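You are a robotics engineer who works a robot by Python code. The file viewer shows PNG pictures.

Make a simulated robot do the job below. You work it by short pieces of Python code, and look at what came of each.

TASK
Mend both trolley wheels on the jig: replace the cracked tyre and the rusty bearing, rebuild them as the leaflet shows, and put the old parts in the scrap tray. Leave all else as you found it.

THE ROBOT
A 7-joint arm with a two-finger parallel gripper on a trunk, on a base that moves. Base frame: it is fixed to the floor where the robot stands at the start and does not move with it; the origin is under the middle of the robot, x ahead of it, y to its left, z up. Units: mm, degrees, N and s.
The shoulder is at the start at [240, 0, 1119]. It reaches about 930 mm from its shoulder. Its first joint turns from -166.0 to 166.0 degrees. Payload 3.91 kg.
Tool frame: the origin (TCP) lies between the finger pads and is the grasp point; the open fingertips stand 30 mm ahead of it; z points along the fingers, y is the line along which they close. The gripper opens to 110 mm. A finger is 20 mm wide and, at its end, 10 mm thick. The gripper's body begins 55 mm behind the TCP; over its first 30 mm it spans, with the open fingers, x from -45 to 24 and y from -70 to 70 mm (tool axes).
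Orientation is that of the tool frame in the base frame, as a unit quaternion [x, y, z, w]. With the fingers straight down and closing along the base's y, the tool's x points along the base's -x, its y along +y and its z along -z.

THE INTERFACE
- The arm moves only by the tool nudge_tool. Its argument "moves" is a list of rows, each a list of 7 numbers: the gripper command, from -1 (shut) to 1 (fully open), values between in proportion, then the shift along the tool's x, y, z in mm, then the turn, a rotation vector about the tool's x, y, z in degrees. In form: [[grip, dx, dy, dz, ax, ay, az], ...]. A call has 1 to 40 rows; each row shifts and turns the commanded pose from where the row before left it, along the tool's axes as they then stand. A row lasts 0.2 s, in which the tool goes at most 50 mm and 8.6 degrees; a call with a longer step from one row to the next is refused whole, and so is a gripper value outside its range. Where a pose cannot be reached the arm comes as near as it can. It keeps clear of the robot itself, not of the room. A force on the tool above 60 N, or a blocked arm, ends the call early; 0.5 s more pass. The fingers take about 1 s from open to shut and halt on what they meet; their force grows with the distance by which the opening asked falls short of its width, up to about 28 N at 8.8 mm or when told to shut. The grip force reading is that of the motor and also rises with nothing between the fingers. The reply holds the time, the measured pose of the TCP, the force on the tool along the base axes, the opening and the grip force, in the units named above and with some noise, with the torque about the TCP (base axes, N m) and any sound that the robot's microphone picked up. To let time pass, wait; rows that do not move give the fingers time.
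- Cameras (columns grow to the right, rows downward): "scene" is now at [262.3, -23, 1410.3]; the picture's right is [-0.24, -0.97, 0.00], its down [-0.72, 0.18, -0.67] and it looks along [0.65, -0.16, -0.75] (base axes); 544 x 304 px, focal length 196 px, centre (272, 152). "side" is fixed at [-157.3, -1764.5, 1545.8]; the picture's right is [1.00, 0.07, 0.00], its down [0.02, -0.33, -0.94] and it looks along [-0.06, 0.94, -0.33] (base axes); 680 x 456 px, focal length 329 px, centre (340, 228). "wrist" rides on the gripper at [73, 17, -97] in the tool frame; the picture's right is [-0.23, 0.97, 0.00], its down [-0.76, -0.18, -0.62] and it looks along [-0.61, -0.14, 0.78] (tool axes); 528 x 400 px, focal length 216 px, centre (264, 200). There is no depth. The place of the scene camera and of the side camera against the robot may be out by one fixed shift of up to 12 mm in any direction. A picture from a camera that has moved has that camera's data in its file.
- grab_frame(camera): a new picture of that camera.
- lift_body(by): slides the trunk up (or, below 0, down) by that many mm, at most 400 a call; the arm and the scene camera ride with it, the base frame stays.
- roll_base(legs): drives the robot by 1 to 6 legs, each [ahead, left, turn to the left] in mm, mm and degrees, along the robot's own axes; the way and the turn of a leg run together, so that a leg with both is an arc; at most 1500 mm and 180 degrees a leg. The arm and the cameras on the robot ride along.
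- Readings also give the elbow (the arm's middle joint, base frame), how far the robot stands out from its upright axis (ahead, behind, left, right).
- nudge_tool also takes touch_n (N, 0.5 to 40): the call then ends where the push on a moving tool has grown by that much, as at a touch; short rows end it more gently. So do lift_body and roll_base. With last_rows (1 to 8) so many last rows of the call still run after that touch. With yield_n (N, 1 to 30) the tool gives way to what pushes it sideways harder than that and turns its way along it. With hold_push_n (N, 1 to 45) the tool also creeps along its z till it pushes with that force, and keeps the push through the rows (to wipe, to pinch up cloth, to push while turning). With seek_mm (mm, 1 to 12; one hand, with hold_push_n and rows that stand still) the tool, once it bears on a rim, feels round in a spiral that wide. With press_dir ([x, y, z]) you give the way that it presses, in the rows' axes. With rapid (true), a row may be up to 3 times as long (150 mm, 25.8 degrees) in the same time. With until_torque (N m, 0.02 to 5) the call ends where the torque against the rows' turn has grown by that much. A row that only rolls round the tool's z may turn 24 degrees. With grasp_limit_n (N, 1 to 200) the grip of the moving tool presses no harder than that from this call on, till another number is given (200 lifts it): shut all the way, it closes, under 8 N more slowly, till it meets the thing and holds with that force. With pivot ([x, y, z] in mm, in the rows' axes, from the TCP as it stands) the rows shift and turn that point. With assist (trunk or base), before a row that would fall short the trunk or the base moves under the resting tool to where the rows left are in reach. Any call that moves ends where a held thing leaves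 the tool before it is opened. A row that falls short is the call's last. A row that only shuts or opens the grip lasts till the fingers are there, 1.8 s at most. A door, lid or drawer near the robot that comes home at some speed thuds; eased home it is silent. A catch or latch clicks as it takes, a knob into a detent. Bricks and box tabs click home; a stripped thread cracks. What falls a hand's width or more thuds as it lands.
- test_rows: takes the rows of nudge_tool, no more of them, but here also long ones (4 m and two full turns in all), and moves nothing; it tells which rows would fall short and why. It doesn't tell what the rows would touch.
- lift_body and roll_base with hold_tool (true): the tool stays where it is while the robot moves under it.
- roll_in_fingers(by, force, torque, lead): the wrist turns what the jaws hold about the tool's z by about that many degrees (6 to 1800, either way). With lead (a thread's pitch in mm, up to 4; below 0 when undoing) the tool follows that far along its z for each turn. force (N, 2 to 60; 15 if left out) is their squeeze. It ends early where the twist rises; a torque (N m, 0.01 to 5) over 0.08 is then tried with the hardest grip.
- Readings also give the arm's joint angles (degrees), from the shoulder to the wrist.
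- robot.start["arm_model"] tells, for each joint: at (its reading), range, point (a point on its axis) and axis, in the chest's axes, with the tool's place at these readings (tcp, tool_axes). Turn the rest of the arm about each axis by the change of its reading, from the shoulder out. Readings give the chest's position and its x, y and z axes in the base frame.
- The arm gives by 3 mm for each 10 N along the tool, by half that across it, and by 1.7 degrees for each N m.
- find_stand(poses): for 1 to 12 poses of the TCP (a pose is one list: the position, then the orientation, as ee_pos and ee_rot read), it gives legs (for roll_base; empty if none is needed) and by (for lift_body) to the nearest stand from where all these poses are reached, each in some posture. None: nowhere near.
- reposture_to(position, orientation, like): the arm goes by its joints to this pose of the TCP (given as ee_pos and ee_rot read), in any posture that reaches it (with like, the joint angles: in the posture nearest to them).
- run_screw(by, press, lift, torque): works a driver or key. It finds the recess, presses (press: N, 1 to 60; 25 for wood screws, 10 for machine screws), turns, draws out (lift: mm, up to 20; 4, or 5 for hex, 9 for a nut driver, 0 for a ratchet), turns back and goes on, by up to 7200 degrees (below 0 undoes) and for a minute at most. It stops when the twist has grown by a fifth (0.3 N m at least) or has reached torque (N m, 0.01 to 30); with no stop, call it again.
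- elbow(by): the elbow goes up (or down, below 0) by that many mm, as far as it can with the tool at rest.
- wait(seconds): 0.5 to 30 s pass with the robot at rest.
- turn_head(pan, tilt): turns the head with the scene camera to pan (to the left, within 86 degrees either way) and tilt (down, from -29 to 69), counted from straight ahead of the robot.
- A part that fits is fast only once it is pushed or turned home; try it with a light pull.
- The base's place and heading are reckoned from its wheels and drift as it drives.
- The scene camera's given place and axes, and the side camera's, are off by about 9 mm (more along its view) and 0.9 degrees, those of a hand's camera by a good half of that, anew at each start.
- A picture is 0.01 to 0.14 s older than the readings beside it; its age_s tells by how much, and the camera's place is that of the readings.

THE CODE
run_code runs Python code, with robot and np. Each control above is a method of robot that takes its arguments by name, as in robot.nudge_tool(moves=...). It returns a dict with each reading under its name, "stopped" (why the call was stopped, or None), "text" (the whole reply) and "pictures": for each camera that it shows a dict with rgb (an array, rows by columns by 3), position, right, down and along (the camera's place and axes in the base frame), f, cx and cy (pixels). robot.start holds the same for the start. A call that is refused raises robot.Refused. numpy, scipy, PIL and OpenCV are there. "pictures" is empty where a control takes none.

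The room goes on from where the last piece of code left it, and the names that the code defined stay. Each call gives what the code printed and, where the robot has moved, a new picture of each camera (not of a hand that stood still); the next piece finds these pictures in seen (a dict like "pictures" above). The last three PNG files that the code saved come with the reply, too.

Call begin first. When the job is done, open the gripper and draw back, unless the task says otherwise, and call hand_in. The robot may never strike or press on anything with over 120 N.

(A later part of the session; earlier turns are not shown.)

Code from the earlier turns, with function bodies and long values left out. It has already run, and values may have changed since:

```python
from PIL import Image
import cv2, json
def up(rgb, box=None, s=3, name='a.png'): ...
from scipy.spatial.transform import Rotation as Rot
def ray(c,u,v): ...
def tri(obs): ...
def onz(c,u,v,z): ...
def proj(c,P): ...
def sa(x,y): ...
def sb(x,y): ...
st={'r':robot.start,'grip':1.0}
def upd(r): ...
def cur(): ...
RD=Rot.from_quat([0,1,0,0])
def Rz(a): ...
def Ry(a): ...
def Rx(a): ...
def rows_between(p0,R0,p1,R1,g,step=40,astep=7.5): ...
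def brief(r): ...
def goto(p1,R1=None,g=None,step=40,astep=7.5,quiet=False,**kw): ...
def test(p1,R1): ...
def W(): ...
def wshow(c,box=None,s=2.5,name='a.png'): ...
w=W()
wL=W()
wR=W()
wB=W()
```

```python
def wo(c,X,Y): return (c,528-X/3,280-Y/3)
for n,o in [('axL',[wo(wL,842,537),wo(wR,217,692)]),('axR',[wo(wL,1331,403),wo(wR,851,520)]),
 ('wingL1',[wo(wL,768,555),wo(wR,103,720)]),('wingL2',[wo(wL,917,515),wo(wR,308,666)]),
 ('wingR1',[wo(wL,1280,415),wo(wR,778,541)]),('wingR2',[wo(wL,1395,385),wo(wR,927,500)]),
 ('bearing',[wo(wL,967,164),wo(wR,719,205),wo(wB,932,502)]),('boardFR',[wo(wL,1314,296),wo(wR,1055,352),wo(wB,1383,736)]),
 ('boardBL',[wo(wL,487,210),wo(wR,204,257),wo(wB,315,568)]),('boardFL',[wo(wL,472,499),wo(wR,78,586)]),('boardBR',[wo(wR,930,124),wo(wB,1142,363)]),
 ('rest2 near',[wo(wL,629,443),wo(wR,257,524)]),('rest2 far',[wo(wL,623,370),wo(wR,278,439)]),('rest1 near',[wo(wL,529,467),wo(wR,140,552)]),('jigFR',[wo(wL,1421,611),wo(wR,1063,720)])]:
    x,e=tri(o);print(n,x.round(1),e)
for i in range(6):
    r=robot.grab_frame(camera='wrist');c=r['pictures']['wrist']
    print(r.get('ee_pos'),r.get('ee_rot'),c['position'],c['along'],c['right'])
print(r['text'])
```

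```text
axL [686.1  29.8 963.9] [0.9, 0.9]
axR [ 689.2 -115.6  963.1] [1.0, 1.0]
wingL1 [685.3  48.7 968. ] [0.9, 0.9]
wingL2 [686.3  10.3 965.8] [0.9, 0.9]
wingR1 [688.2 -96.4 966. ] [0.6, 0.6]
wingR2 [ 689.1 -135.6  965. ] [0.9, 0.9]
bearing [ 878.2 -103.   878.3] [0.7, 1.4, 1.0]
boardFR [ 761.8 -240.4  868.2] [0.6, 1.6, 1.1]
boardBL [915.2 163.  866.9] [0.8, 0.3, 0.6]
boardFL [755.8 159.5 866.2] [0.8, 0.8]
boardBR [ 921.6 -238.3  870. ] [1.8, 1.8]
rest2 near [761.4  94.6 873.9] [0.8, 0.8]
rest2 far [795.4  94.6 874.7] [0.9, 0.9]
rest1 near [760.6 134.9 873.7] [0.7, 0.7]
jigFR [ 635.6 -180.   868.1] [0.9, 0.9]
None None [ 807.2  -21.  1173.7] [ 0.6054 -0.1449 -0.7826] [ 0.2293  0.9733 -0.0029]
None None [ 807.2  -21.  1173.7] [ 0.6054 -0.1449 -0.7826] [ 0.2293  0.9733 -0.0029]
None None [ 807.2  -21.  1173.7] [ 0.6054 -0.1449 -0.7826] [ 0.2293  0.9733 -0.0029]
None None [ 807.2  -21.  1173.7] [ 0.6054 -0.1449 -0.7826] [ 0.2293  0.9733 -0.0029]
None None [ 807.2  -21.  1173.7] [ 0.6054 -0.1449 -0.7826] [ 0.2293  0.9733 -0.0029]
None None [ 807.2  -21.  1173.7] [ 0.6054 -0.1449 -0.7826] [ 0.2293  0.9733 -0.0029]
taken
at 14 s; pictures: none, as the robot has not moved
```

```python
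views=[]
def snap(tag=None):
    r=upd(robot.wait(seconds=0.5))
    c=W(); c['P']=np.array(r['ee_pos']); c['R']=Rot.from_quat(r['ee_rot']); c['tag']=tag; c['j']=r['joint angles']
    return c
for pos,yaw in [([700,-40,1060],0),([690,30,1020],0),([690,30,1020],45),([690,30,1020],90),([690,-40,1040],90),([690,-115,1020],90),([690,-115,1020],0),([690,-115,1020],-45),([690,-115,1020],-90),([690,-40,1040],-90),([690,30,1020],-90)]:
    r=goto(pos,Rz(yaw)*RD,quiet=True)
    c=snap((pos,yaw));views.append(c)
    print(c['P'],(c['R']*RD.inv()).as_euler('xyz',degrees=True).round(2),c['j'],r['stopped'],st['r']['elbow'],st['r']['chest position'])
def sheet(vs,name='a.png',cols=3,s=1):
    ims=[np.asarray(v['rgb'])[:280][::-1,::-1] for v in vs]
    while len(ims)%cols: ims.append(np.zeros_like(ims[0]))
    im=np.vstack([np.hstack(ims[i:i+cols]) for i in range(0,len(ims),cols)])
    up(im,None,s,name)
sheet(views)
```

```text
[ 699.9  -37.7 1060.3] [0.11 0.   0.  ] [-50.7, 102.7, 77.6, 107.2, 74.0, 97.9, 121.0] None [488.7, 249.4, 1205.8] [140.4, 0.1, 1118.5]
[ 690.3   28.5 1019. ] [0.11 0.   0.  ] [-60.5, 98.5, 80.0, 111.7, 78.3, 96.1, 127.4] None [447.7, 293.7, 1180.5] [140.4, 0.1, 1118.5]
[ 689.1   30.8 1020.2] [ 0.15  0.06 44.77] [-61.3, 102.0, 82.1, 111.7, 75.8, 92.9, 83.6] None [437.9, 291.2, 1201.8] [140.4, 0.1, 1118.5]
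[ 690.8   29.  1022.1] [-0.16  0.16 90.49] [-61.6, 106.1, 84.7, 111.5, 73.1, 88.6, 39.0] None [432.7, 285.3, 1222.0] [140.4, 0.1, 1118.5]
[ 690.4  -40.  1037.5] [-8.000e-02  8.000e-02  8.984e+01] [-52.8, 108.4, 83.9, 110.6, 70.7, 88.9, 31.5] None [475.0, 251.7, 1236.2] [140.4, 0.1, 1118.5]
[ 688.7 -115.8 1020.4] [ 8.000e-02 -8.000e-02  8.992e+01] [-42.2, 108.5, 87.1, 109.1, 71.6, 86.7, 23.3] None [512.9, 203.8, 1237.8] [140.4, 0.1, 1118.5]
[ 689.7 -112.8 1022. ] [-0.34  0.23  0.46] [-41.6, 100.4, 81.5, 108.9, 77.3, 94.4, 111.1] None [526.6, 208.4, 1191.2] [140.4, 0.1, 1118.5]
[ 690.3 -116.8 1018.3] [  0.32   0.13 -45.18] [-40.5, 97.5, 79.8, 108.8, 79.8, 97.3, 155.6] None [532.5, 203.3, 1172.7] [140.4, 0.1, 1118.5]
[ 690.5 -116.3 1019.4] [  0.35   0.08 -63.09] [-36.7, 84.1, 68.9, 108.7, 89.2, 112.0, 172.2] None [545.7, 187.7, 1087.7] [140.9, 0.8, 1114.0]
[ 690.5 -116.3 1019.4] [  0.35   0.08 -63.09] [-36.7, 84.1, 68.9, 108.7, 89.2, 112.0, 172.2] None [545.7, 187.7, 1087.7] [140.9, 0.8, 1114.0]
[ 690.5 -116.3 1019.4] [  0.35   0.08 -63.09] [-36.7, 84.1, 68.9, 108.7, 89.2, 112.0, 172.2] None [545.7, 187.7, 1087.7] [140.9, 0.8, 1114.0]
at 34 s; pictures: scene, wrist, side, a.png
```

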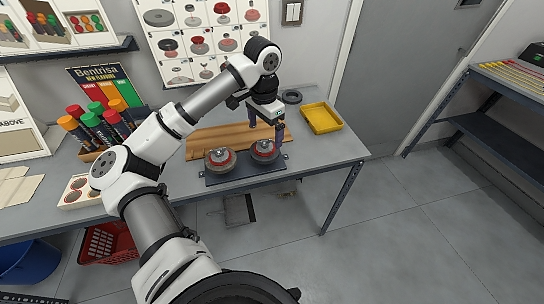

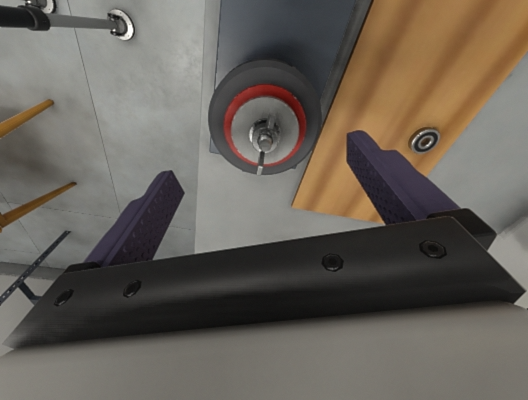

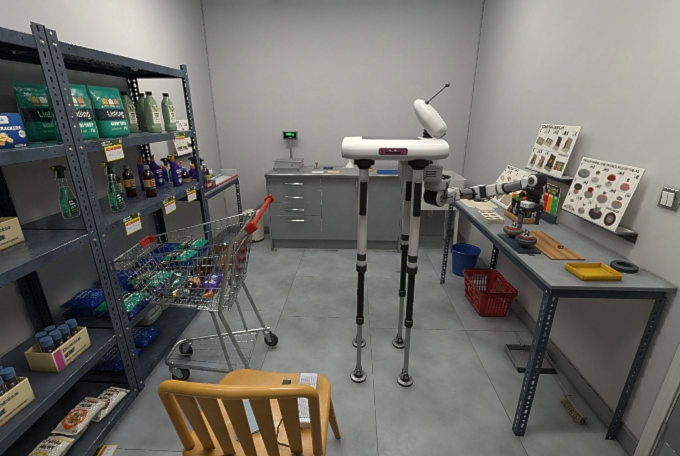

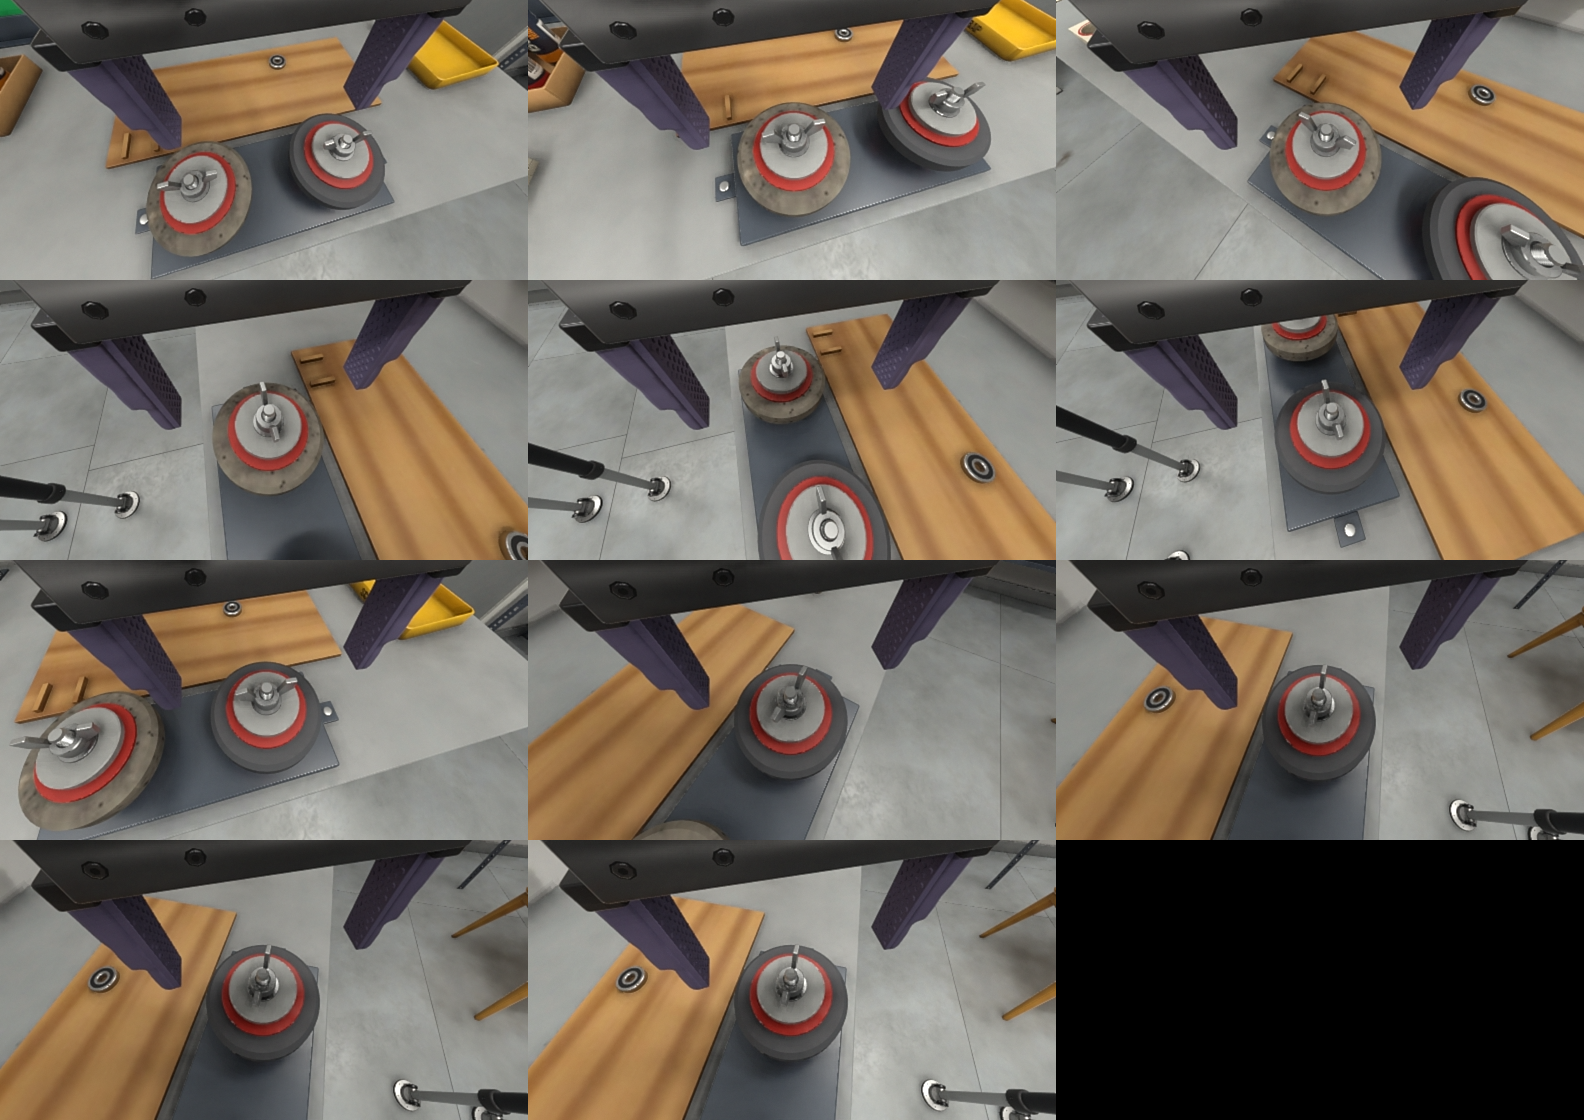

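```python
views=views[:9]
r=goto([690,-115,1030],RD);print(r['text'])
for pos,yaw in [([690,-115,1025],135),([690,-115,1025],180),([680,-40,1050],180),([690,30,1025],180),([690,30,1025],135)]:
    r=goto(pos,Rz(yaw)*RD,quiet=True)
    c=snap((pos,yaw));views.append(c)
    print(c['P'],(c['R']*RD.inv()).as_euler('xyz',degrees=True).round(2),c['j'],r['stopped'],st['r']['elbow'],st['r']['chest position'])
goto([690,30,1025],Rz(90)*RD)
for d in [[0,0,0],[0,0,0],[1,0,0],[1,0,0],[1,0,0],[-1,0,0],[-1,0,0],[-1,0,0],[0,1,0],[0,1,0],[0,-1,0],[0,-1,0],[0,0,1],[0,0,-1],[0,0,0]]:
    r=upd(robot.nudge_tool(moves=[[1,*d,0,0,0]]));print(d,r['t'],r['ee_pos'],r['ee_rot'])
sheet(views[9:])
```

```text
t 36.3 pos [ 688.4 -114.6 1029.1] rpy [0.1 0.  0. ] F [-0.8, 0.9, -0.5] T [-0.03, 0.01, 0.0] gap 110.1 gf 0.1 stop None
t: 36.3
ee_pos: [688.4, -114.6, 1029.1]
ee_rot: [0.0, 1.0, 0.001, 0.0]
contact_force: [-0.8, 0.9, -0.5]
ft_torque: [-0.03, 0.01, 0.0]
finger_gap: 110.1
grip_force: 0.1
joint angles: [-41.1, 99.6, 80.2, 108.7, 77.7, 96.2, 110.9]
elbow: [528.1, 208.7, 1186.5]
joints allow a turn about the tool's z of: [60.0, -290.0]
trunk travel left (down, up): [-629.0, 54.0]
robot x, y, heading: [-0.6, 1.9, 0.1]
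stands out: [736.0, 340.0, 340.0, 340.0]
chest position: [140.0, -0.3, 1122.8]
chest axes: [[1.0, 0.0, 0.0002], [0.0, 1.0, 0.0], [-0.0002, 0.0, 1.0]]
head pan, tilt: [-14.0, 48.2]
[ 690.9 -113.9 1025.3] [ 2.6000e-01 -2.0000e-02  1.3472e+02] [-42.1, 108.6, 87.0, 108.4, 71.2, 86.9, -21.0] None [514.1, 200.8, 1236.1] [140.7, -0.0, 1122.8]
[ 690.3 -114.6 1025.1] [ 2.3000e-01 -1.2000e-01 -1.7977e+02] [-42.3, 110.3, 88.2, 108.7, 70.0, 85.0, -66.2] None [511.8, 199.1, 1249.8] [140.3, 0.4, 1123.1]
[ 679.8  -40.7 1050.2] [-2.3e-01 -1.1e-01 -1.8e+02] [-53.2, 107.5, 81.2, 111.8, 70.7, 91.7, -60.3] None [471.9, 253.6, 1233.6] [139.7, -1.4, 1121.3]
[ 689.9   28.5 1024. ] [   0.    0. -180.] [-61.2, 104.3, 83.3, 111.4, 74.2, 90.8, -51.2] None [438.0, 287.2, 1213.4] [139.6, -1.4, 1121.3]
[ 691.5   29.4 1025.9] [ -0.18   0.42 135.08] [-61.1, 100.8, 80.8, 111.7, 76.9, 94.1, -6.9] None [440.1, 292.1, 1194.6] [139.6, -1.4, 1121.3]
t 49.8 pos [ 689.3   32.1 1026.4] rpy [ 0.2  0.1 89.8] F [0.1, 0.3, -0.1] T [-0.02, 0.02, 0.02] gap 110.1 gf 0.0 stop None
[0, 0, 0] 50.0 [689.4, 32.0, 1026.2] [-0.706, 0.708, 0.003, -0.002]
[0, 0, 0] 50.3 [689.4, 32.0, 1026.2] [-0.707, 0.707, 0.003, -0.002]
[1, 0, 0] 50.7 [688.8, 31.7, 1025.3] [-0.707, 0.707, 0.003, -0.002]
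[1, 0, 0] 51.2 [688.0, 30.6, 1024.7] [-0.707, 0.707, 0.003, -0.002]
[1, 0, 0] 51.7 [689.8, 27.9, 1025.4] [-0.707, 0.707, 0.003, -0.002]
[-1, 0, 0] 52.2 [688.5, 29.8, 1025.6] [-0.707, 0.707, 0.003, -0.002]
[-1, 0, 0] 52.7 [688.9, 31.5, 1026.1] [-0.707, 0.707, 0.003, -0.002]
[-1, 0, 0] 53.2 [689.2, 31.7, 1024.5] [-0.707, 0.707, 0.003, -0.002]
[0, 1, 0] 53.7 [688.3, 31.3, 1024.6] [-0.707, 0.707, 0.003, -0.002]
[0, 1, 0] 54.2 [687.1, 30.6, 1026.5] [-0.707, 0.707, 0.003, -0.002]
[0, -1, 0] 54.5 [687.1, 30.7, 1026.5] [-0.707, 0.707, 0.003, -0.002]
[0, -1, 0] 55.0 [690.1, 32.6, 1025.6] [-0.707, 0.707, 0.003, -0.002]
[0, 0, 1] 55.5 [689.5, 33.9, 1022.9] [-0.707, 0.707, 0.003, -0.002]
[0, 0, -1] 55.9 [689.1, 32.1, 1025.3] [-0.707, 0.707, 0.003, -0.002]
[0, 0, 0] 56.2 [689.1, 32.1, 1025.4] [-0.707, 0.707, 0.003, -0.002]
at 56 s; pictures: scene, wrist, side, a.png
```

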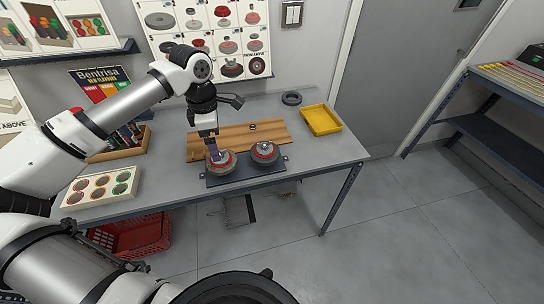

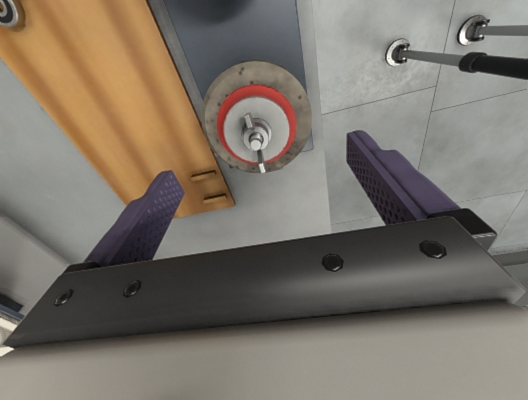

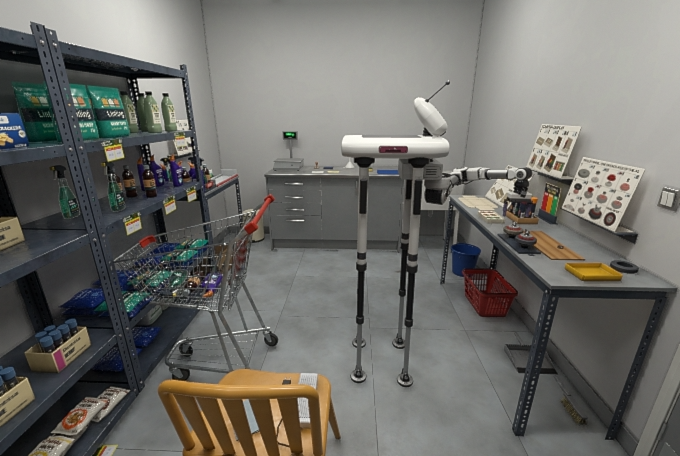

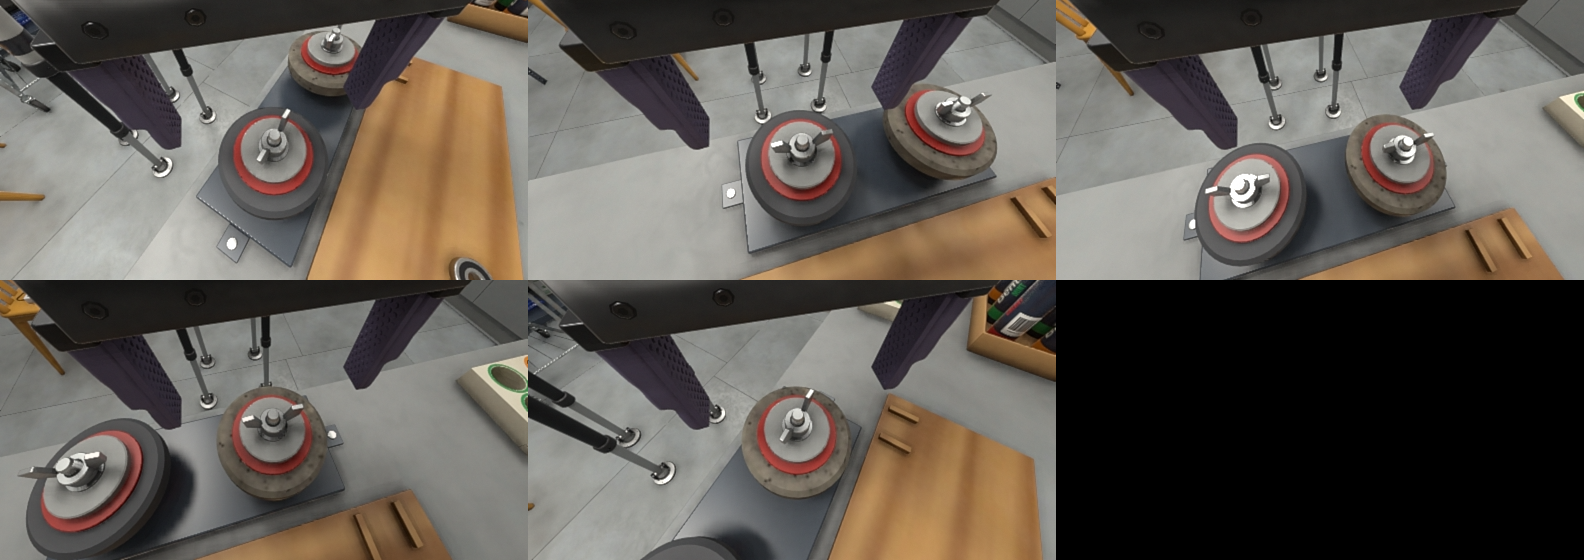

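```python
from scipy.ndimage import map_coordinates, gaussian_filter
from scipy.optimize import least_squares
c=views[1]
Rc=np.array([c['right'],c['down'],c['along']]).T
T0=np.mean([v['R'].inv().apply(np.array(v['position'])-v['P']) for v in views],0)
RC0=Rot.from_matrix(np.array([ (v['R'].inv().as_matrix()@np.array([v['right'],v['down'],v['along']]).T) for v in views])).mean()
print(T0,RC0.as_matrix().T, np.std([v['R'].inv().apply(np.array(v['position'])-v['P']) for v in views],0))
for v in views:   # finer tool rotation from the camera axes
    v['Rf']=Rot.from_matrix(np.array([v['right'],v['down'],v['along']]).T)*RC0.inv()
cal=np.zeros(8)
def cam(v,cal_=None,dP=0):
    k=cal if cal_ is None else cal_
    Rt=Rot.from_matrix(np.array([v['right'],v['down'],v['along']]).T)*RC0.inv()
    M=(Rt*RC0*Rot.from_rotvec(k[3:6],degrees=True)).as_matrix()
    return dict(position=np.array(v['position'])+Rt.apply(k[:3])+dP,right=M[:,0],down=M[:,1],along=M[:,2],f=v['f']+k[6],cx=v['cx'],cy=v['cy'],k1=k[7],rgb=v['rgb'])
def rays(c,uv):
    x=(uv[:,0]-c['cx'])/c['f'];y=(uv[:,1]-c['cy'])/c['f']
    s=1+c.get('k1',0)*(x*x+y*y)
    return c['along'][None]+(x*s)[:,None]*c['right'][None]+(y*s)[:,None]*c['down'][None]
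def projs(c,P):
    q=np.atleast_2d(P)-c['position'];z=q@c['along']
    x=(q@c['right'])/z;y=(q@c['down'])/z
    xd,yd=x.copy(),y.copy()
    for i in range(5):
        s=1+c.get('k1',0)*(xd*xd+yd*yd);xd=x/s;yd=y/s
    return np.stack([c['cx']+c['f']*xd,c['cy']+c['f']*yd],1)
def samp(img,uv): return map_coordinates(img,[uv[...,1]-.5,uv[...,0]-.5],order=1,mode='nearest')
def redness(rgb):
    a=np.asarray(rgb).astype(float);return a[...,0]-(a[...,1]+a[...,2])/2
def rededges(v,xy,z=938):
    c=cam(v);img=redness(v['rgb']);out=[];inn=[]
    rr=np.arange(15,46,0.2)
    for a in np.radians(np.arange(0,360,5)):
        P=np.stack([xy[0]+rr*np.cos(a),xy[1]+rr*np.sin(a),z+0*rr],1);uv=projs(c,P)
        if uv[:,0].min()<2 or uv[:,0].max()>526 or uv[:,1].min()<2 or uv[:,1].max()>235:continue
        s=samp(img,uv);m=s.argmax()
        if s[m]<85:continue
        for sg,L in((1,out),(-1,inn)):
            i=m
            while 0<i<len(s)-1 and s[i]>s[m]*0.55:i+=sg
            if not(0<i<len(s)-1):continue
            t=(s[m]*.55-s[i])/(s[i-sg]-s[i]);L.append(uv[i]*(1-t)+uv[i-sg]*t)
    return np.array(out),np.array(inn)
AX={'L':np.array([686.1,29.8]),'R':np.array([689.2,-115.6])}
E=[]
for i,v in enumerate(views):
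    for k in 'LR':
        o,n=rededges(v,AX[k])
        if len(o)>45 and len(n)>40:E.append((i,k,o,n))
print([(i,k,len(o),len(n)) for i,k,o,n in E])
def sil(c,uv,xy,z0,z1):
    d=rays(c,uv);o=c['position']
    a=o[:2]+d[:,:2]*((z0-o[2])/d[:,2])[:,None]-xy;b=o[:2]+d[:,:2]*((z1-o[2])/d[:,2])[:,None]-xy
    e=b-a;t=np.clip(-(a*e).sum(1)/((e*e).sum(1)+1e-9),0,1)
    return np.linalg.norm(a+e*t[:,None],axis=1)
def res(x,split=False):
    k=np.array([x[0],x[1],0,x[2],x[3],x[4],x[5],x[6]]);R=[]
    for i,w,o,n in E:
        c=cam(views[i],k);j=7 if w=='L' else 11
        R.append(np.r_[sil(c,o,x[j:j+2],x[16],x[17])-x[15],sil(c,n,x[j+2:j+4],x[19],x[20])-x[18]])
    return R if split else np.r_[np.concatenate(R),x[5]*.3,x[6]*20]
x0=np.r_[np.zeros(7),AX['L'],AX['L'],AX['R'],AX['R'],33,932,935,25,936,942]
s=least_squares(res,x0,loss='soft_l1',f_scale=.3);print(s.x.round(3));print([ (e[0],e[1],round(float(np.median(abs(r))),2)) for e,r in zip(E,res(s.x,True))])
```

```text
[ 72.91638879  17.62237902 -96.55373564] [[-2.27394468e-01  9.73802656e-01  3.78382550e-04]
 [-7.61844890e-01 -1.77657773e-01 -6.22920605e-01]
 [-6.06534517e-01 -1.41936968e-01  7.82284972e-01]] [1.36183874 0.82867516 0.62994421]
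[(0, 'L', 55, 55), (0, 'R', 48, 48), (1, 'L', 48, 48), (2, 'L', 54, 54), (3, 'L', 49, 49), (5, 'R', 47, 47), (6, 'L', 49, 49)]
[-7.24700e+00  5.14300e+00  3.64000e-01 -4.40000e-01 -9.27000e-01
  4.91000e-01  1.10000e-02  6.90305e+02  3.25920e+01  6.90358e+02
  3.27360e+01  6.94592e+02 -1.11290e+02  6.94656e+02 -1.11057e+02
  3.51250e+01  9.30537e+02  9.32924e+02  2.84130e+01  9.34779e+02
  9.40415e+02]
[(0, 'L', 0.25), (0, 'R', 0.17), (1, 'L', 0.42), (2, 'L', 0.9), (3, 'L', 0.26), (5, 'R', 0.06), (6, 'L', 0.16)]
at 56 s; pictures: none, as the robot has not moved
```

```python
np.set_printoptions(suppress=True,linewidth=160)
for v in views:
    print(v['tag'],v['P'],(v['Rf'].inv().apply(np.array(v['position'])-v['P'])).round(2),(v['R'].inv().apply(np.array(v['position'])-v['P'])).round(2),(v['Rf']*RD.inv()).as_euler('xyz',degrees=True).round(2),(v['R']*RD.inv()).as_euler('xyz',degrees=True).round(2))
print([ (i,k,len(rededges(v,AX[k])[0]), int(redness(v['rgb']).max())) for i,v in enumerate(views) for k in 'LR'])
```

```text
([700, -40, 1060], 0) [ 699.9  -37.7 1060.3] [ 73.12  18.43 -95.71] [ 72.9   18.49 -95.86] [ 0.08  0.13 -0.  ] [0.11 0.   0.  ]
([690, 30, 1020], 0) [ 690.3   28.5 1019. ] [ 75.54  18.51 -95.77] [ 75.3   18.49 -95.96] [0.08 0.16 0.06] [0.11 0.   0.  ]
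([690, 30, 1020], 45) [ 689.1   30.8 1020.2] [ 71.53  18.62 -96.56] [ 71.67  18.57 -96.47] [ 0.19 -0.02 44.77] [ 0.15  0.06 44.77]
([690, 30, 1020], 90) [ 690.8   29.  1022.1] [ 72.07  17.82 -95.96] [ 71.92  17.94 -96.05] [-0.21  0.25 90.45] [-0.16  0.16 90.49]
([690, -40, 1040], 90) [ 690.4  -40.  1037.5] [ 72.56  18.05 -97.41] [ 72.59  17.86 -97.42] [-0.06  0.09 89.96] [-0.08  0.08 89.84]
([690, -115, 1020], 90) [ 688.7 -115.8 1020.4] [ 71.12  16.81 -97.13] [ 70.99  17.14 -97.18] [-0.09 -0.   89.9 ] [ 0.08 -0.08 89.92]
([690, -115, 1020], 0) [ 689.7 -112.8 1022. ] [ 72.19  17.27 -96.05] [ 72.65  17.21 -95.71] [-0.29 -0.05  0.44] [-0.34  0.23  0.46]
([690, -115, 1020], -45) [ 690.3 -116.8 1018.3] [ 74.04  19.07 -96.05] [ 74.1   18.97 -96.03] [  0.41   0.09 -45.23] [  0.32   0.13 -45.18]
([690, -115, 1020], -90) [ 690.5 -116.3 1019.4] [ 75.15  17.57 -95.94] [ 75.03  17.86 -95.98] [  0.29   0.13 -63.24] [  0.35   0.08 -63.09]
([690, -115, 1025], 135) [ 690.9 -113.9 1025.3] [ 73.69  16.34 -97.58] [ 73.73  16.33 -97.55] [  0.25  -0.04 134.72] [  0.26  -0.02 134.72]
([690, -115, 1025], 180) [ 690.3 -114.6 1025.1] [ 72.53  17.01 -97.07] [ 72.54  16.88 -97.08] [   0.34   -0.13 -179.82] [   0.23   -0.12 -179.77]
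([680, -40, 1050], 180) [ 679.8  -40.7 1050.2] [ 73.43  17.98 -97.04] [ 73.21  17.91 -97.22] [  -0.23    0.03 -179.95] [  -0.23   -0.11 -180.  ]
([690, 30, 1025], 180) [ 689.9   28.5 1024. ] [ 73.69  16.58 -97.03] [ 73.8  16.3 -97. ] [   0.11   -0.05 -179.93] [   0.    0. -180.]
([690, 30, 1025], 135) [ 691.5   29.4 1025.9] [ 70.17  16.66 -96.43] [ 70.41  16.77 -96.23] [ -0.26   0.28 135.1 ] [ -0.18   0.42 135.08]
[(0, 'L', 55, 123), (0, 'R', 48, 123), (1, 'L', 48, 145), (1, 'R', 34, 145), (2, 'L', 54, 120), (2, 'R', 26, 120), (3, 'L', 49, 112), (3, 'R', 0, 112), (4, 'L', 8, 111), (4, 'R', 44, 111), (5, 'L', 0, 112), (5, 'R', 47, 112), (6, 'L', 49, 124), (6, 'R', 44, 124), (7, 'L', 0, 102), (7, 'R', 27, 102), (8, 'L', 0, 96), (8, 'R', 25, 96), (9, 'L', 20, 139), (9, 'R', 43, 139), (10, 'L', 32, 106), (10, 'R', 28, 106), (11, 'L', 32, 109), (11, 'R', 14, 109), (12, 'L', 5, 113), (12, 'R', 8, 113), (13, 'L', 43, 133), (13, 'R', 0, 133)]
at 56 s; pictures: none, as the robot has not moved
```

```python
def rededges(v,xy,z=933):
    c=cam(v);a=np.asarray(v['rgb']).astype(float);img=redness(v['rgb']);out=[];inn=[]
    rr=np.arange(15,48,0.2)
    for an in np.radians(np.arange(0,360,4)):
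        P=np.stack([xy[0]+rr*np.cos(an),xy[1]+rr*np.sin(an),z+0*rr],1);uv=projs(c,P)
        if uv[:,0].min()<2 or uv[:,0].max()>526 or uv[:,1].min()<2 or uv[:,1].max()>235:continue
        s=samp(img,uv);gb=samp(a[...,1]-a[...,2],uv);m=np.where(gb<18,s,0).argmax()
        if s[m]<60 or gb[m]>=18:continue
        for sg,L in ((1,out),(-1,inn)):
            i=m
            while 0<i<len(s)-1 and s[i]>s[m]*0.55:i+=sg
            if not(0<i<len(s)-1):continue
            t=(s[m]*.55-s[i])/(s[i-sg]-s[i]);L.append(uv[i]*(1-t)+uv[i-sg]*t)
    return np.array(out),np.array(inn)
def fitxy(c,uv,xy,r,z0,z1):
    s=least_squares(lambda x:sil(c,uv,x[:2],z0,z1)-x[2],[*xy,r],loss='soft_l1',f_scale=.2);return s.x
tv=[]
for d in [[0,0,0],[1,0,0],[1,0,0],[1,0,0],[-1,0,0],[-1,0,0],[-1,0,0],[0,1,0],[0,1,0],[0,-1,0],[0,-1,0],[0,0,1],[0,0,-1],[0,0,0],[10,0,0],[-10,0,0],[0,10,0],[0,-10,0]]:
    r=upd(robot.nudge_tool(moves=[[1,*d,0,0,0]]));v=snap();tv.append(v)
    o,n=rededges(v,AX['L']);f=fitxy(cam(v),o,AX['L'],35,930.5,933)
    print(d,r['ee_pos'],v['P'],v['position'],'hub',f.round(2),'cam-hub',(v['position'][:2]-f[:2]).round(2))
```

```text
[0, 0, 0] [689.1, 32.1, 1025.3] [ 689.1   32.1 1025.3] [ 673.5  -39.4 1120.8] hub [694.32  27.56  35.05] cam-hub [-20.82 -66.96]
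[1, 0, 0] [689.5, 31.9, 1025.9] [ 689.5   31.8 1025.9] [ 672.5  -41.2 1122.1] hub [694.31  27.26  35.3 ] cam-hub [-21.81 -68.46]
[1, 0, 0] [688.9, 31.1, 1025.5] [ 688.9   31.1 1025.6] [ 671.2  -42.6 1122.8] hub [692.59  27.28  35.46] cam-hub [-21.39 -69.88]
[1, 0, 0] [688.2, 28.9, 1025.1] [ 688.2   28.9 1025.2] [ 671.7  -43.8 1122.5] hub [693.61  26.44  35.37] cam-hub [-21.91 -70.24]
[-1, 0, 0] [688.4, 29.8, 1024.4] [ 688.4   29.8 1024.4] [ 673.1  -42.9 1121.6] hub [694.53  26.48  35.23] cam-hub [-21.43 -69.38]
[-1, 0, 0] [690.2, 32.0, 1025.7] [ 690.2   32.  1025.7] [ 672.9  -40.3 1121.7] hub [694.26  28.12  35.23] cam-hub [-21.36 -68.42]
[-1, 0, 0] [690.2, 32.0, 1025.7] [ 689.6   33.4 1025.2] [ 672.8  -40.2 1121. ] hub [693.55  26.72  35.07] cam-hub [-20.75 -66.92]
[0, 1, 0] [688.0, 32.2, 1025.1] [ 688.    32.2 1025.2] [ 672.1  -41.7 1122.4] hub [694.36  26.68  35.37] cam-hub [-22.26 -68.38]
[0, 1, 0] [686.9, 31.3, 1025.9] [ 686.9   31.3 1025.9] [ 670.7  -39.7 1121.2] hub [693.61  28.32  35.17] cam-hub [-22.91 -68.02]
[0, -1, 0] [688.1, 31.6, 1025.7] [ 688.2   31.6 1025.8] [ 670.6  -41.1 1122.1] hub [692.8   26.79  35.28] cam-hub [-22.2  -67.89]
[0, -1, 0] [689.7, 30.7, 1025.8] [ 689.7   30.8 1025.8] [ 673.3  -40.4 1122.4] hub [694.66  28.05  35.35] cam-hub [-21.36 -68.45]
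[0, 0, 1] [687.4, 31.8, 1024.3] [ 687.4   31.8 1024.3] [ 672.6  -41.7 1121. ] hub [694.11  26.72  35.3 ] cam-hub [-21.51 -68.42]
[0, 0, -1] [689.6, 32.2, 1024.8] [ 689.6   32.2 1024.8] [ 672.2  -41.2 1122.4] hub [693.52  27.55  35.37] cam-hub [-21.32 -68.75]
[0, 0, 0] [689.6, 32.2, 1024.8] [ 689.6   32.2 1024.8] [ 672.2  -41.2 1122.3] hub [693.53  27.55  35.37] cam-hub [-21.33 -68.75]
[10, 0, 0] [689.1, 20.7, 1024.8] [ 689.2   20.7 1024.8] [ 672.7  -50.5 1121.6] hub [693.25  26.98  35.17] cam-hub [-20.55 -77.48]
[-10, 0, 0] [688.4, 32.3, 1025.0] [ 688.4   31.8 1024.8] [ 671.7  -40.2 1121.2] hub [692.93  27.12  35.14] cam-hub [-21.23 -67.32]
[0, 10, 0] [679.3, 31.4, 1024.9] [ 679.5   31.2 1024.6] [ 661.8  -41.5 1120.7] hub [693.11  26.16  35.07] cam-hub [-31.31 -67.66]
[0, -10, 0] [689.0, 31.5, 1025.6] [ 689.    31.5 1025.5] [ 672.1  -41.  1122.7] hub [693.56  26.92  35.35] cam-hub [-21.46 -67.92]
at 74 s; pictures: scene, wrist, side
```

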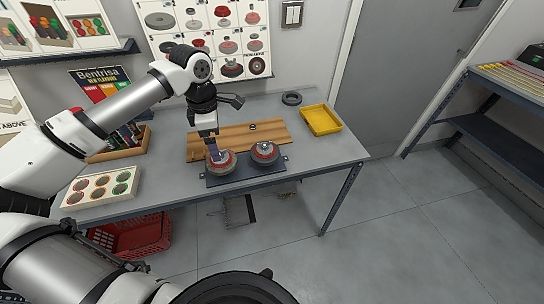

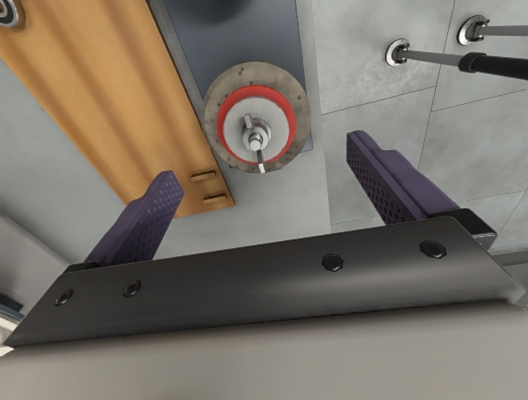

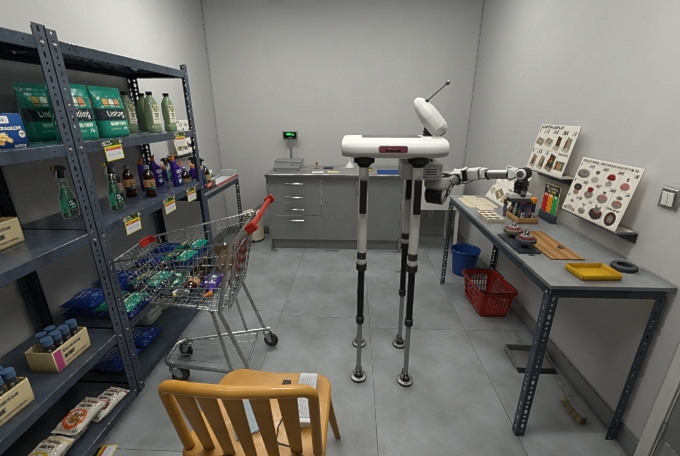

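```python
AX={'L':np.array([690.3,32.6]),'R':np.array([694.6,-111.3])}
cal=np.array([-4,3,0,0,0,0,0,0.])
allv=views+[tv[0],tv[14],tv[16]]
T0=np.array([72.9,17.5,-96.6])
for v in allv:
    Rt=Rot.from_matrix(np.array([v['right'],v['down'],v['along']]).T)*RC0.inv()
    v['Rt']=Rot.concatenate([Rt,v['R']]).mean(weights=[2,1])
    v['Pt']=0.5*(v['P']+np.array(v['position'])-Rt.apply(T0))
def cam(v,cal_=None,dP=0,dR=None):
    k=cal if cal_ is None else cal_
    Rt=v['Rt'] if dR is None else Rot.from_rotvec(dR,degrees=True)*v['Rt']
    M=(Rt*RC0*Rot.from_rotvec(k[3:6],degrees=True)).as_matrix()
    return dict(position=v['Pt']+Rt.apply(T0+k[:3])+dP,right=M[:,0],down=M[:,1],along=M[:,2],f=v['f']+k[6],cx=v['cx'],cy=v['cy'],k1=k[7],rgb=v['rgb'])
def getE():
    E=[]
    for i,v in enumerate(allv):
        for k in 'LR':
            o,n=rededges(v,AX[k])
            if len(o)>50 and len(n)>40:E.append((i,k,o,n))
    return E
E=getE();print([(i,k,len(o)) for i,k,o,n in E])
NV=len(allv)
def res(x,split=False):
    k=np.array([x[0],x[1],0,x[2],x[3],x[4],x[5],x[6]]);R=[];d=x[21:].reshape(NV,6)
    for i,w,o,n in E:
        c=cam(allv[i],k,d[i,:3],d[i,3:]);j=7 if w=='L' else 11
        R.append(np.r_[sil(c,o,x[j:j+2],x[16],x[17])-x[15],sil(c,n,x[j+2:j+4],x[19],x[20])-x[18]])
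    if split:return R
    R=np.concatenate(R);R=R/np.sqrt(1+(R/.4)**2)
    return np.r_[R/.5,x[5]/1,x[6]/.02,(d[:,:3]/.5).ravel(),(d[:,3:]/.08).ravel()]
x0=np.r_[-4,3,np.zeros(5),AX['L'],AX['L'],AX['R'],AX['R'],35,930,933,28,935,940,np.zeros(NV*6)]
s=least_squares(res,x0,max_nfev=25);print(s.x[:21].round(3));print([ (e[0],e[1],round(float(np.median(abs(r))),2)) for e,r in zip(E,res(s.x,True))])
print(s.x[21:].reshape(NV,6).round(2));print(np.sqrt(np.diag(np.linalg.inv(s.jac.T@s.jac)))[:21].round(2))
```

```text
[(0, 'L', 86), (0, 'R', 74), (1, 'L', 77), (1, 'R', 55), (2, 'L', 84), (3, 'L', 77), (4, 'L', 59), (4, 'R', 56), (5, 'R', 67), (6, 'L', 67), (6, 'R', 75), (7, 'R', 78), (8, 'R', 85), (9, 'R', 85), (10, 'L', 60), (10, 'R', 86), (11, 'L', 64), (11, 'R', 86), (12, 'L', 84), (12, 'R', 67), (13, 'L', 81), (14, 'L', 84), (15, 'L', 70), (16, 'L', 81)]
[  -6.926    1.981    0.496    0.132   -0.353    0.446    0.     691.061   31.566  691.193   31.654  694.506 -111.916  694.652 -111.839   34.964  931.498
  933.221   28.326  935.631  939.824]
[(0, 'L', 0.11), (0, 'R', 0.12), (1, 'L', 0.11), (1, 'R', 0.22), (2, 'L', 0.09), (3, 'L', 0.08), (4, 'L', 0.14), (4, 'R', 0.08), (5, 'R', 0.08), (6, 'L', 0.11), (6, 'R', 0.1), (7, 'R', 0.11), (8, 'R', 0.08), (9, 'R', 0.09), (10, 'L', 0.13), (10, 'R', 0.1), (11, 'L', 0.11), (11, 'R', 0.08), (12, 'L', 0.09), (12, 'R', 0.15), (13, 'L', 0.09), (14, 'L', 0.08), (15, 'L', 0.08), (16, 'L', 0.07)]
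[[-0.03 -0.7  -0.08 -0.03 -0.01 -0.01]
 [ 0.2   0.45  0.04  0.02 -0.01 -0.02]
 [-0.34 -0.7   0.24 -0.03  0.01 -0.  ]
 [ 0.07  0.08 -0.55 -0.01 -0.   -0.  ]
 [ 0.29 -0.14  0.35  0.01 -0.02 -0.03]
 [-0.11  0.45  0.1   0.02  0.    0.  ]
 [ 0.19  0.34 -0.46  0.01 -0.01 -0.07]
 [-0.03  0.02  0.53 -0.01 -0.01  0.  ]
 [-0.12  0.26 -0.1   0.01 -0.    0.  ]
 [-0.17 -0.21 -0.23 -0.01  0.01 -0.  ]
 [-0.01 -0.16  0.01  0.04 -0.01  0.06]
 [ 0.29 -0.09 -0.09 -0.01 -0.02  0.1 ]
 [-0.05 -0.1  -0.24 -0.03 -0.01 -0.02]
 [-0.27  0.49 -0.33  0.01  0.02  0.  ]
 [-0.2  -0.55  0.15 -0.03  0.01 -0.  ]
 [ 0.3   0.35  0.22  0.01 -0.02 -0.  ]
 [-0.02  0.22  0.44  0.01 -0.    0.  ]]
[0.45 0.29 0.13 0.09 0.1  0.68 0.   0.21 0.21 0.21 0.21 0.2  0.2  0.2  0.2  0.08 0.71 0.77 0.07 0.71 0.73]
at 74 s; pictures: none, as the robot has not moved
```

```python
x=s.x;cal=np.array([x[0],x[1],0,x[2],x[3],x[4],x[5],x[6]])
AX={'L':x[7:9].copy(),'R':x[11:13].copy()}
# tracker of the commanded pose
K={'P':np.mean([v['P'] for v in (tv[0],tv[6],tv[10],tv[12],tv[15],tv[17])],0),'R':Rot.from_matrix(np.array([tv[-1]['right'],tv[-1]['down'],tv[-1]['along']]).T)*RC0.inv(),'vp':0.15,'vr':0.01,'last':None}
def cur(): return K['P'].copy(),K['R']
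def kupd(P,R,var=0.5,rvar=0.015):
    g=K['vp']/(K['vp']+var);K['P']=K['P']+g*(np.array(P)-K['P']);K['vp']*=1-g
    g=K['vr']/(K['vr']+rvar);K['R']=Rot.from_rotvec(g*(R*K['R'].inv()).as_rotvec())*K['R'];K['vr']*=1-g
def upd(r,reset=False):
    st['r']=r;P=np.array(r['ee_pos']);R=Rot.from_quat(r['ee_rot'])
    if reset or np.linalg.norm(P-K['P'])>3.5 or np.degrees((R*K['R'].inv()).magnitude())>1.2:
        if not reset:print('  (tracker reset, off by',(P-K['P']).round(1),np.degrees((R*K['R'].inv()).as_rotvec()).round(1),')')
        K.update(P=P,R=R,vp=0.5,vr=0.015)
    elif K['last'] is None or np.linalg.norm(P-K['last'])>0.3: kupd(P,R)
    K['last']=P;return r
def nudge(rows,**kw):
    r=robot.nudge_tool(moves=[[float(a) for a in w] for w in rows],**kw);st['grip']=rows[-1][0]
    for w in rows:
        K['P']=K['P']+K['R'].apply(w[1:4]);K['R']=K['R']*Rot.from_rotvec(w[4:7],degrees=True)
        d=np.linalg.norm(w[1:4]);a=np.linalg.norm(w[4:7]);K['vp']+=0.002*d+0.002*a;K['vr']+=0.00005*d+0.0002*a
    return upd(r,reset=bool(r['stopped']) or 'hold_push_n' in kw or 'yield_n' in kw)
STD=('t:','ee_pos','ee_rot','contact_force','ft_torque','finger_gap','grip_force','joint angles','elbow','joints allow','trunk travel','robot x','stands out','chest','head pan')
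def extra(r): return ' | '.join(l for l in r['text'].split('\n') if not l.startswith(STD))
def brief(r):
    e=(K['R']*RD.inv()).as_euler('xyz',degrees=True)
    print('t',r['t'],'est',K['P'].round(1),'rd',r['ee_pos'],'rpy',e.round(1),'F',r['contact_force'],'T',r['ft_torque'],'gap',r['finger_gap'],'gf',r['grip_force'],extra(r))
def goto(p1,R1=None,g=None,step=40,astep=7.5,quiet=False,**kw):
    p0,R0=cur()
    if R1 is None:R1=R0
    if g is None:g=st['grip']
    rows=rows_between(p0,R0,p1,R1,g,step,astep)
    for i in range(0,len(rows),40):
        r=nudge(rows[i:i+40],**kw)
        if r['stopped']:break
    if not quiet or extra(r):brief(r)
    return r
def G(gap): return float(np.clip(gap/55-1,-1,1))
def grip(gap,quiet=False,**kw):
    r=nudge([[G(gap),0,0,0,0,0,0]]*2,**kw)
    if not quiet:brief(r)
    return r
def snap(tag=None,wait=False):
    if wait:upd(robot.wait(seconds=0.5))
    c=W();Rt=Rot.from_matrix(np.array([c['right'],c['down'],c['along']]).T)*RC0.inv()
    Pc=np.array(c['position'])-Rt.apply(T0)
    if K.get('lastc') is None or np.linalg.norm(Pc-K['lastc'])>0.3:kupd(Pc,Rt)
    K['lastc']=Pc
    c['Pt']=K['P'].copy();c['Rt']=Rot.concatenate([Rt,K['R']]).mean();c['tag']=tag;c['gap']=st['r']['finger_gap'];return c
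def toolcam(k=None):
    return cam(dict(Pt=np.zeros(3),Rt=Rot.identity(),f=215.8,cx=264.,cy=200.,rgb=None),k)
def show(v,name='a.png',box=(0,0,528,280),s=3,pts=(),lines=()):
    im=Image.fromarray(np.asarray(v['rgb']).astype(np.uint8)).crop(box)
    a=np.array(im.resize((int(im.width*s),int(im.height*s)),Image.BICUBIC))
    for L in lines:
        for u in L: cv2.circle(a,(int((u[0]-box[0])*s),int((u[1]-box[1])*s)),1,(0,255,0),-1)
    for u in pts: cv2.drawMarker(a,(int((u[0]-box[0])*s),int((u[1]-box[1])*s)),(0,255,255),cv2.MARKER_CROSS,12,1)
    a=a[::-1,::-1].copy()
    if name:Image.fromarray(a).save(name)
    return a
goto([800,-40,1020],Rz(0)*RD)
fv=[]
for gp,nm in ((80,'a.png'),(40,'b.png'),(8,'c.png')):
    grip(gp);v=snap();fv.append(v);h=v['gap']/2
    show(v,nm,(150,100,400,260),6,pts=projs(toolcam(),np.array([[sx*10,sy*h,z] for sx in(1,-1) for sy in (1,-1) for z in (30,0)])))
```

```text
t 76.5 est [ 799.4  -40.2 1020.3] rd [798.9, -40.4, 1020.6] rpy [-0.1 -0.1 -0.2] F [-0.2, -0.2, 0.2] T [0.04, -0.02, 0.01] gap 110.1 gf 0.2 
t 77.6 est [ 799.4  -40.2 1020.3] rd [798.8, -40.3, 1020.7] rpy [-0.1 -0.1 -0.2] F [0.7, -0.6, 0.5] T [0.01, 0.01, -0.03] gap 80.0 gf 0.0 mean force: [0.23, -0.16, -0.05]
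t 78.8 est [ 799.5  -40.1 1020.4] rd [798.8, -40.3, 1020.7] rpy [-0.1 -0.2 -0.3] F [0.0, 0.0, 0.6] T [0.02, -0.03, 0.0] gap 40.1 gf 0.2 mean force: [0.07, 0.14, -0.26]
t 80.0 est [ 799.5  -40.1 1020.4] rd [798.8, -40.3, 1020.7] rpy [-0.1 -0.2 -0.3] F [-0.2, 0.0, -0.5] T [0.02, 0.0, -0.01] gap 8.1 gf 0.0 mean force: [-0.08, -0.1, 0.03]
at 80 s; pictures: scene, wrist, side, a.png, b.png, c.png
```

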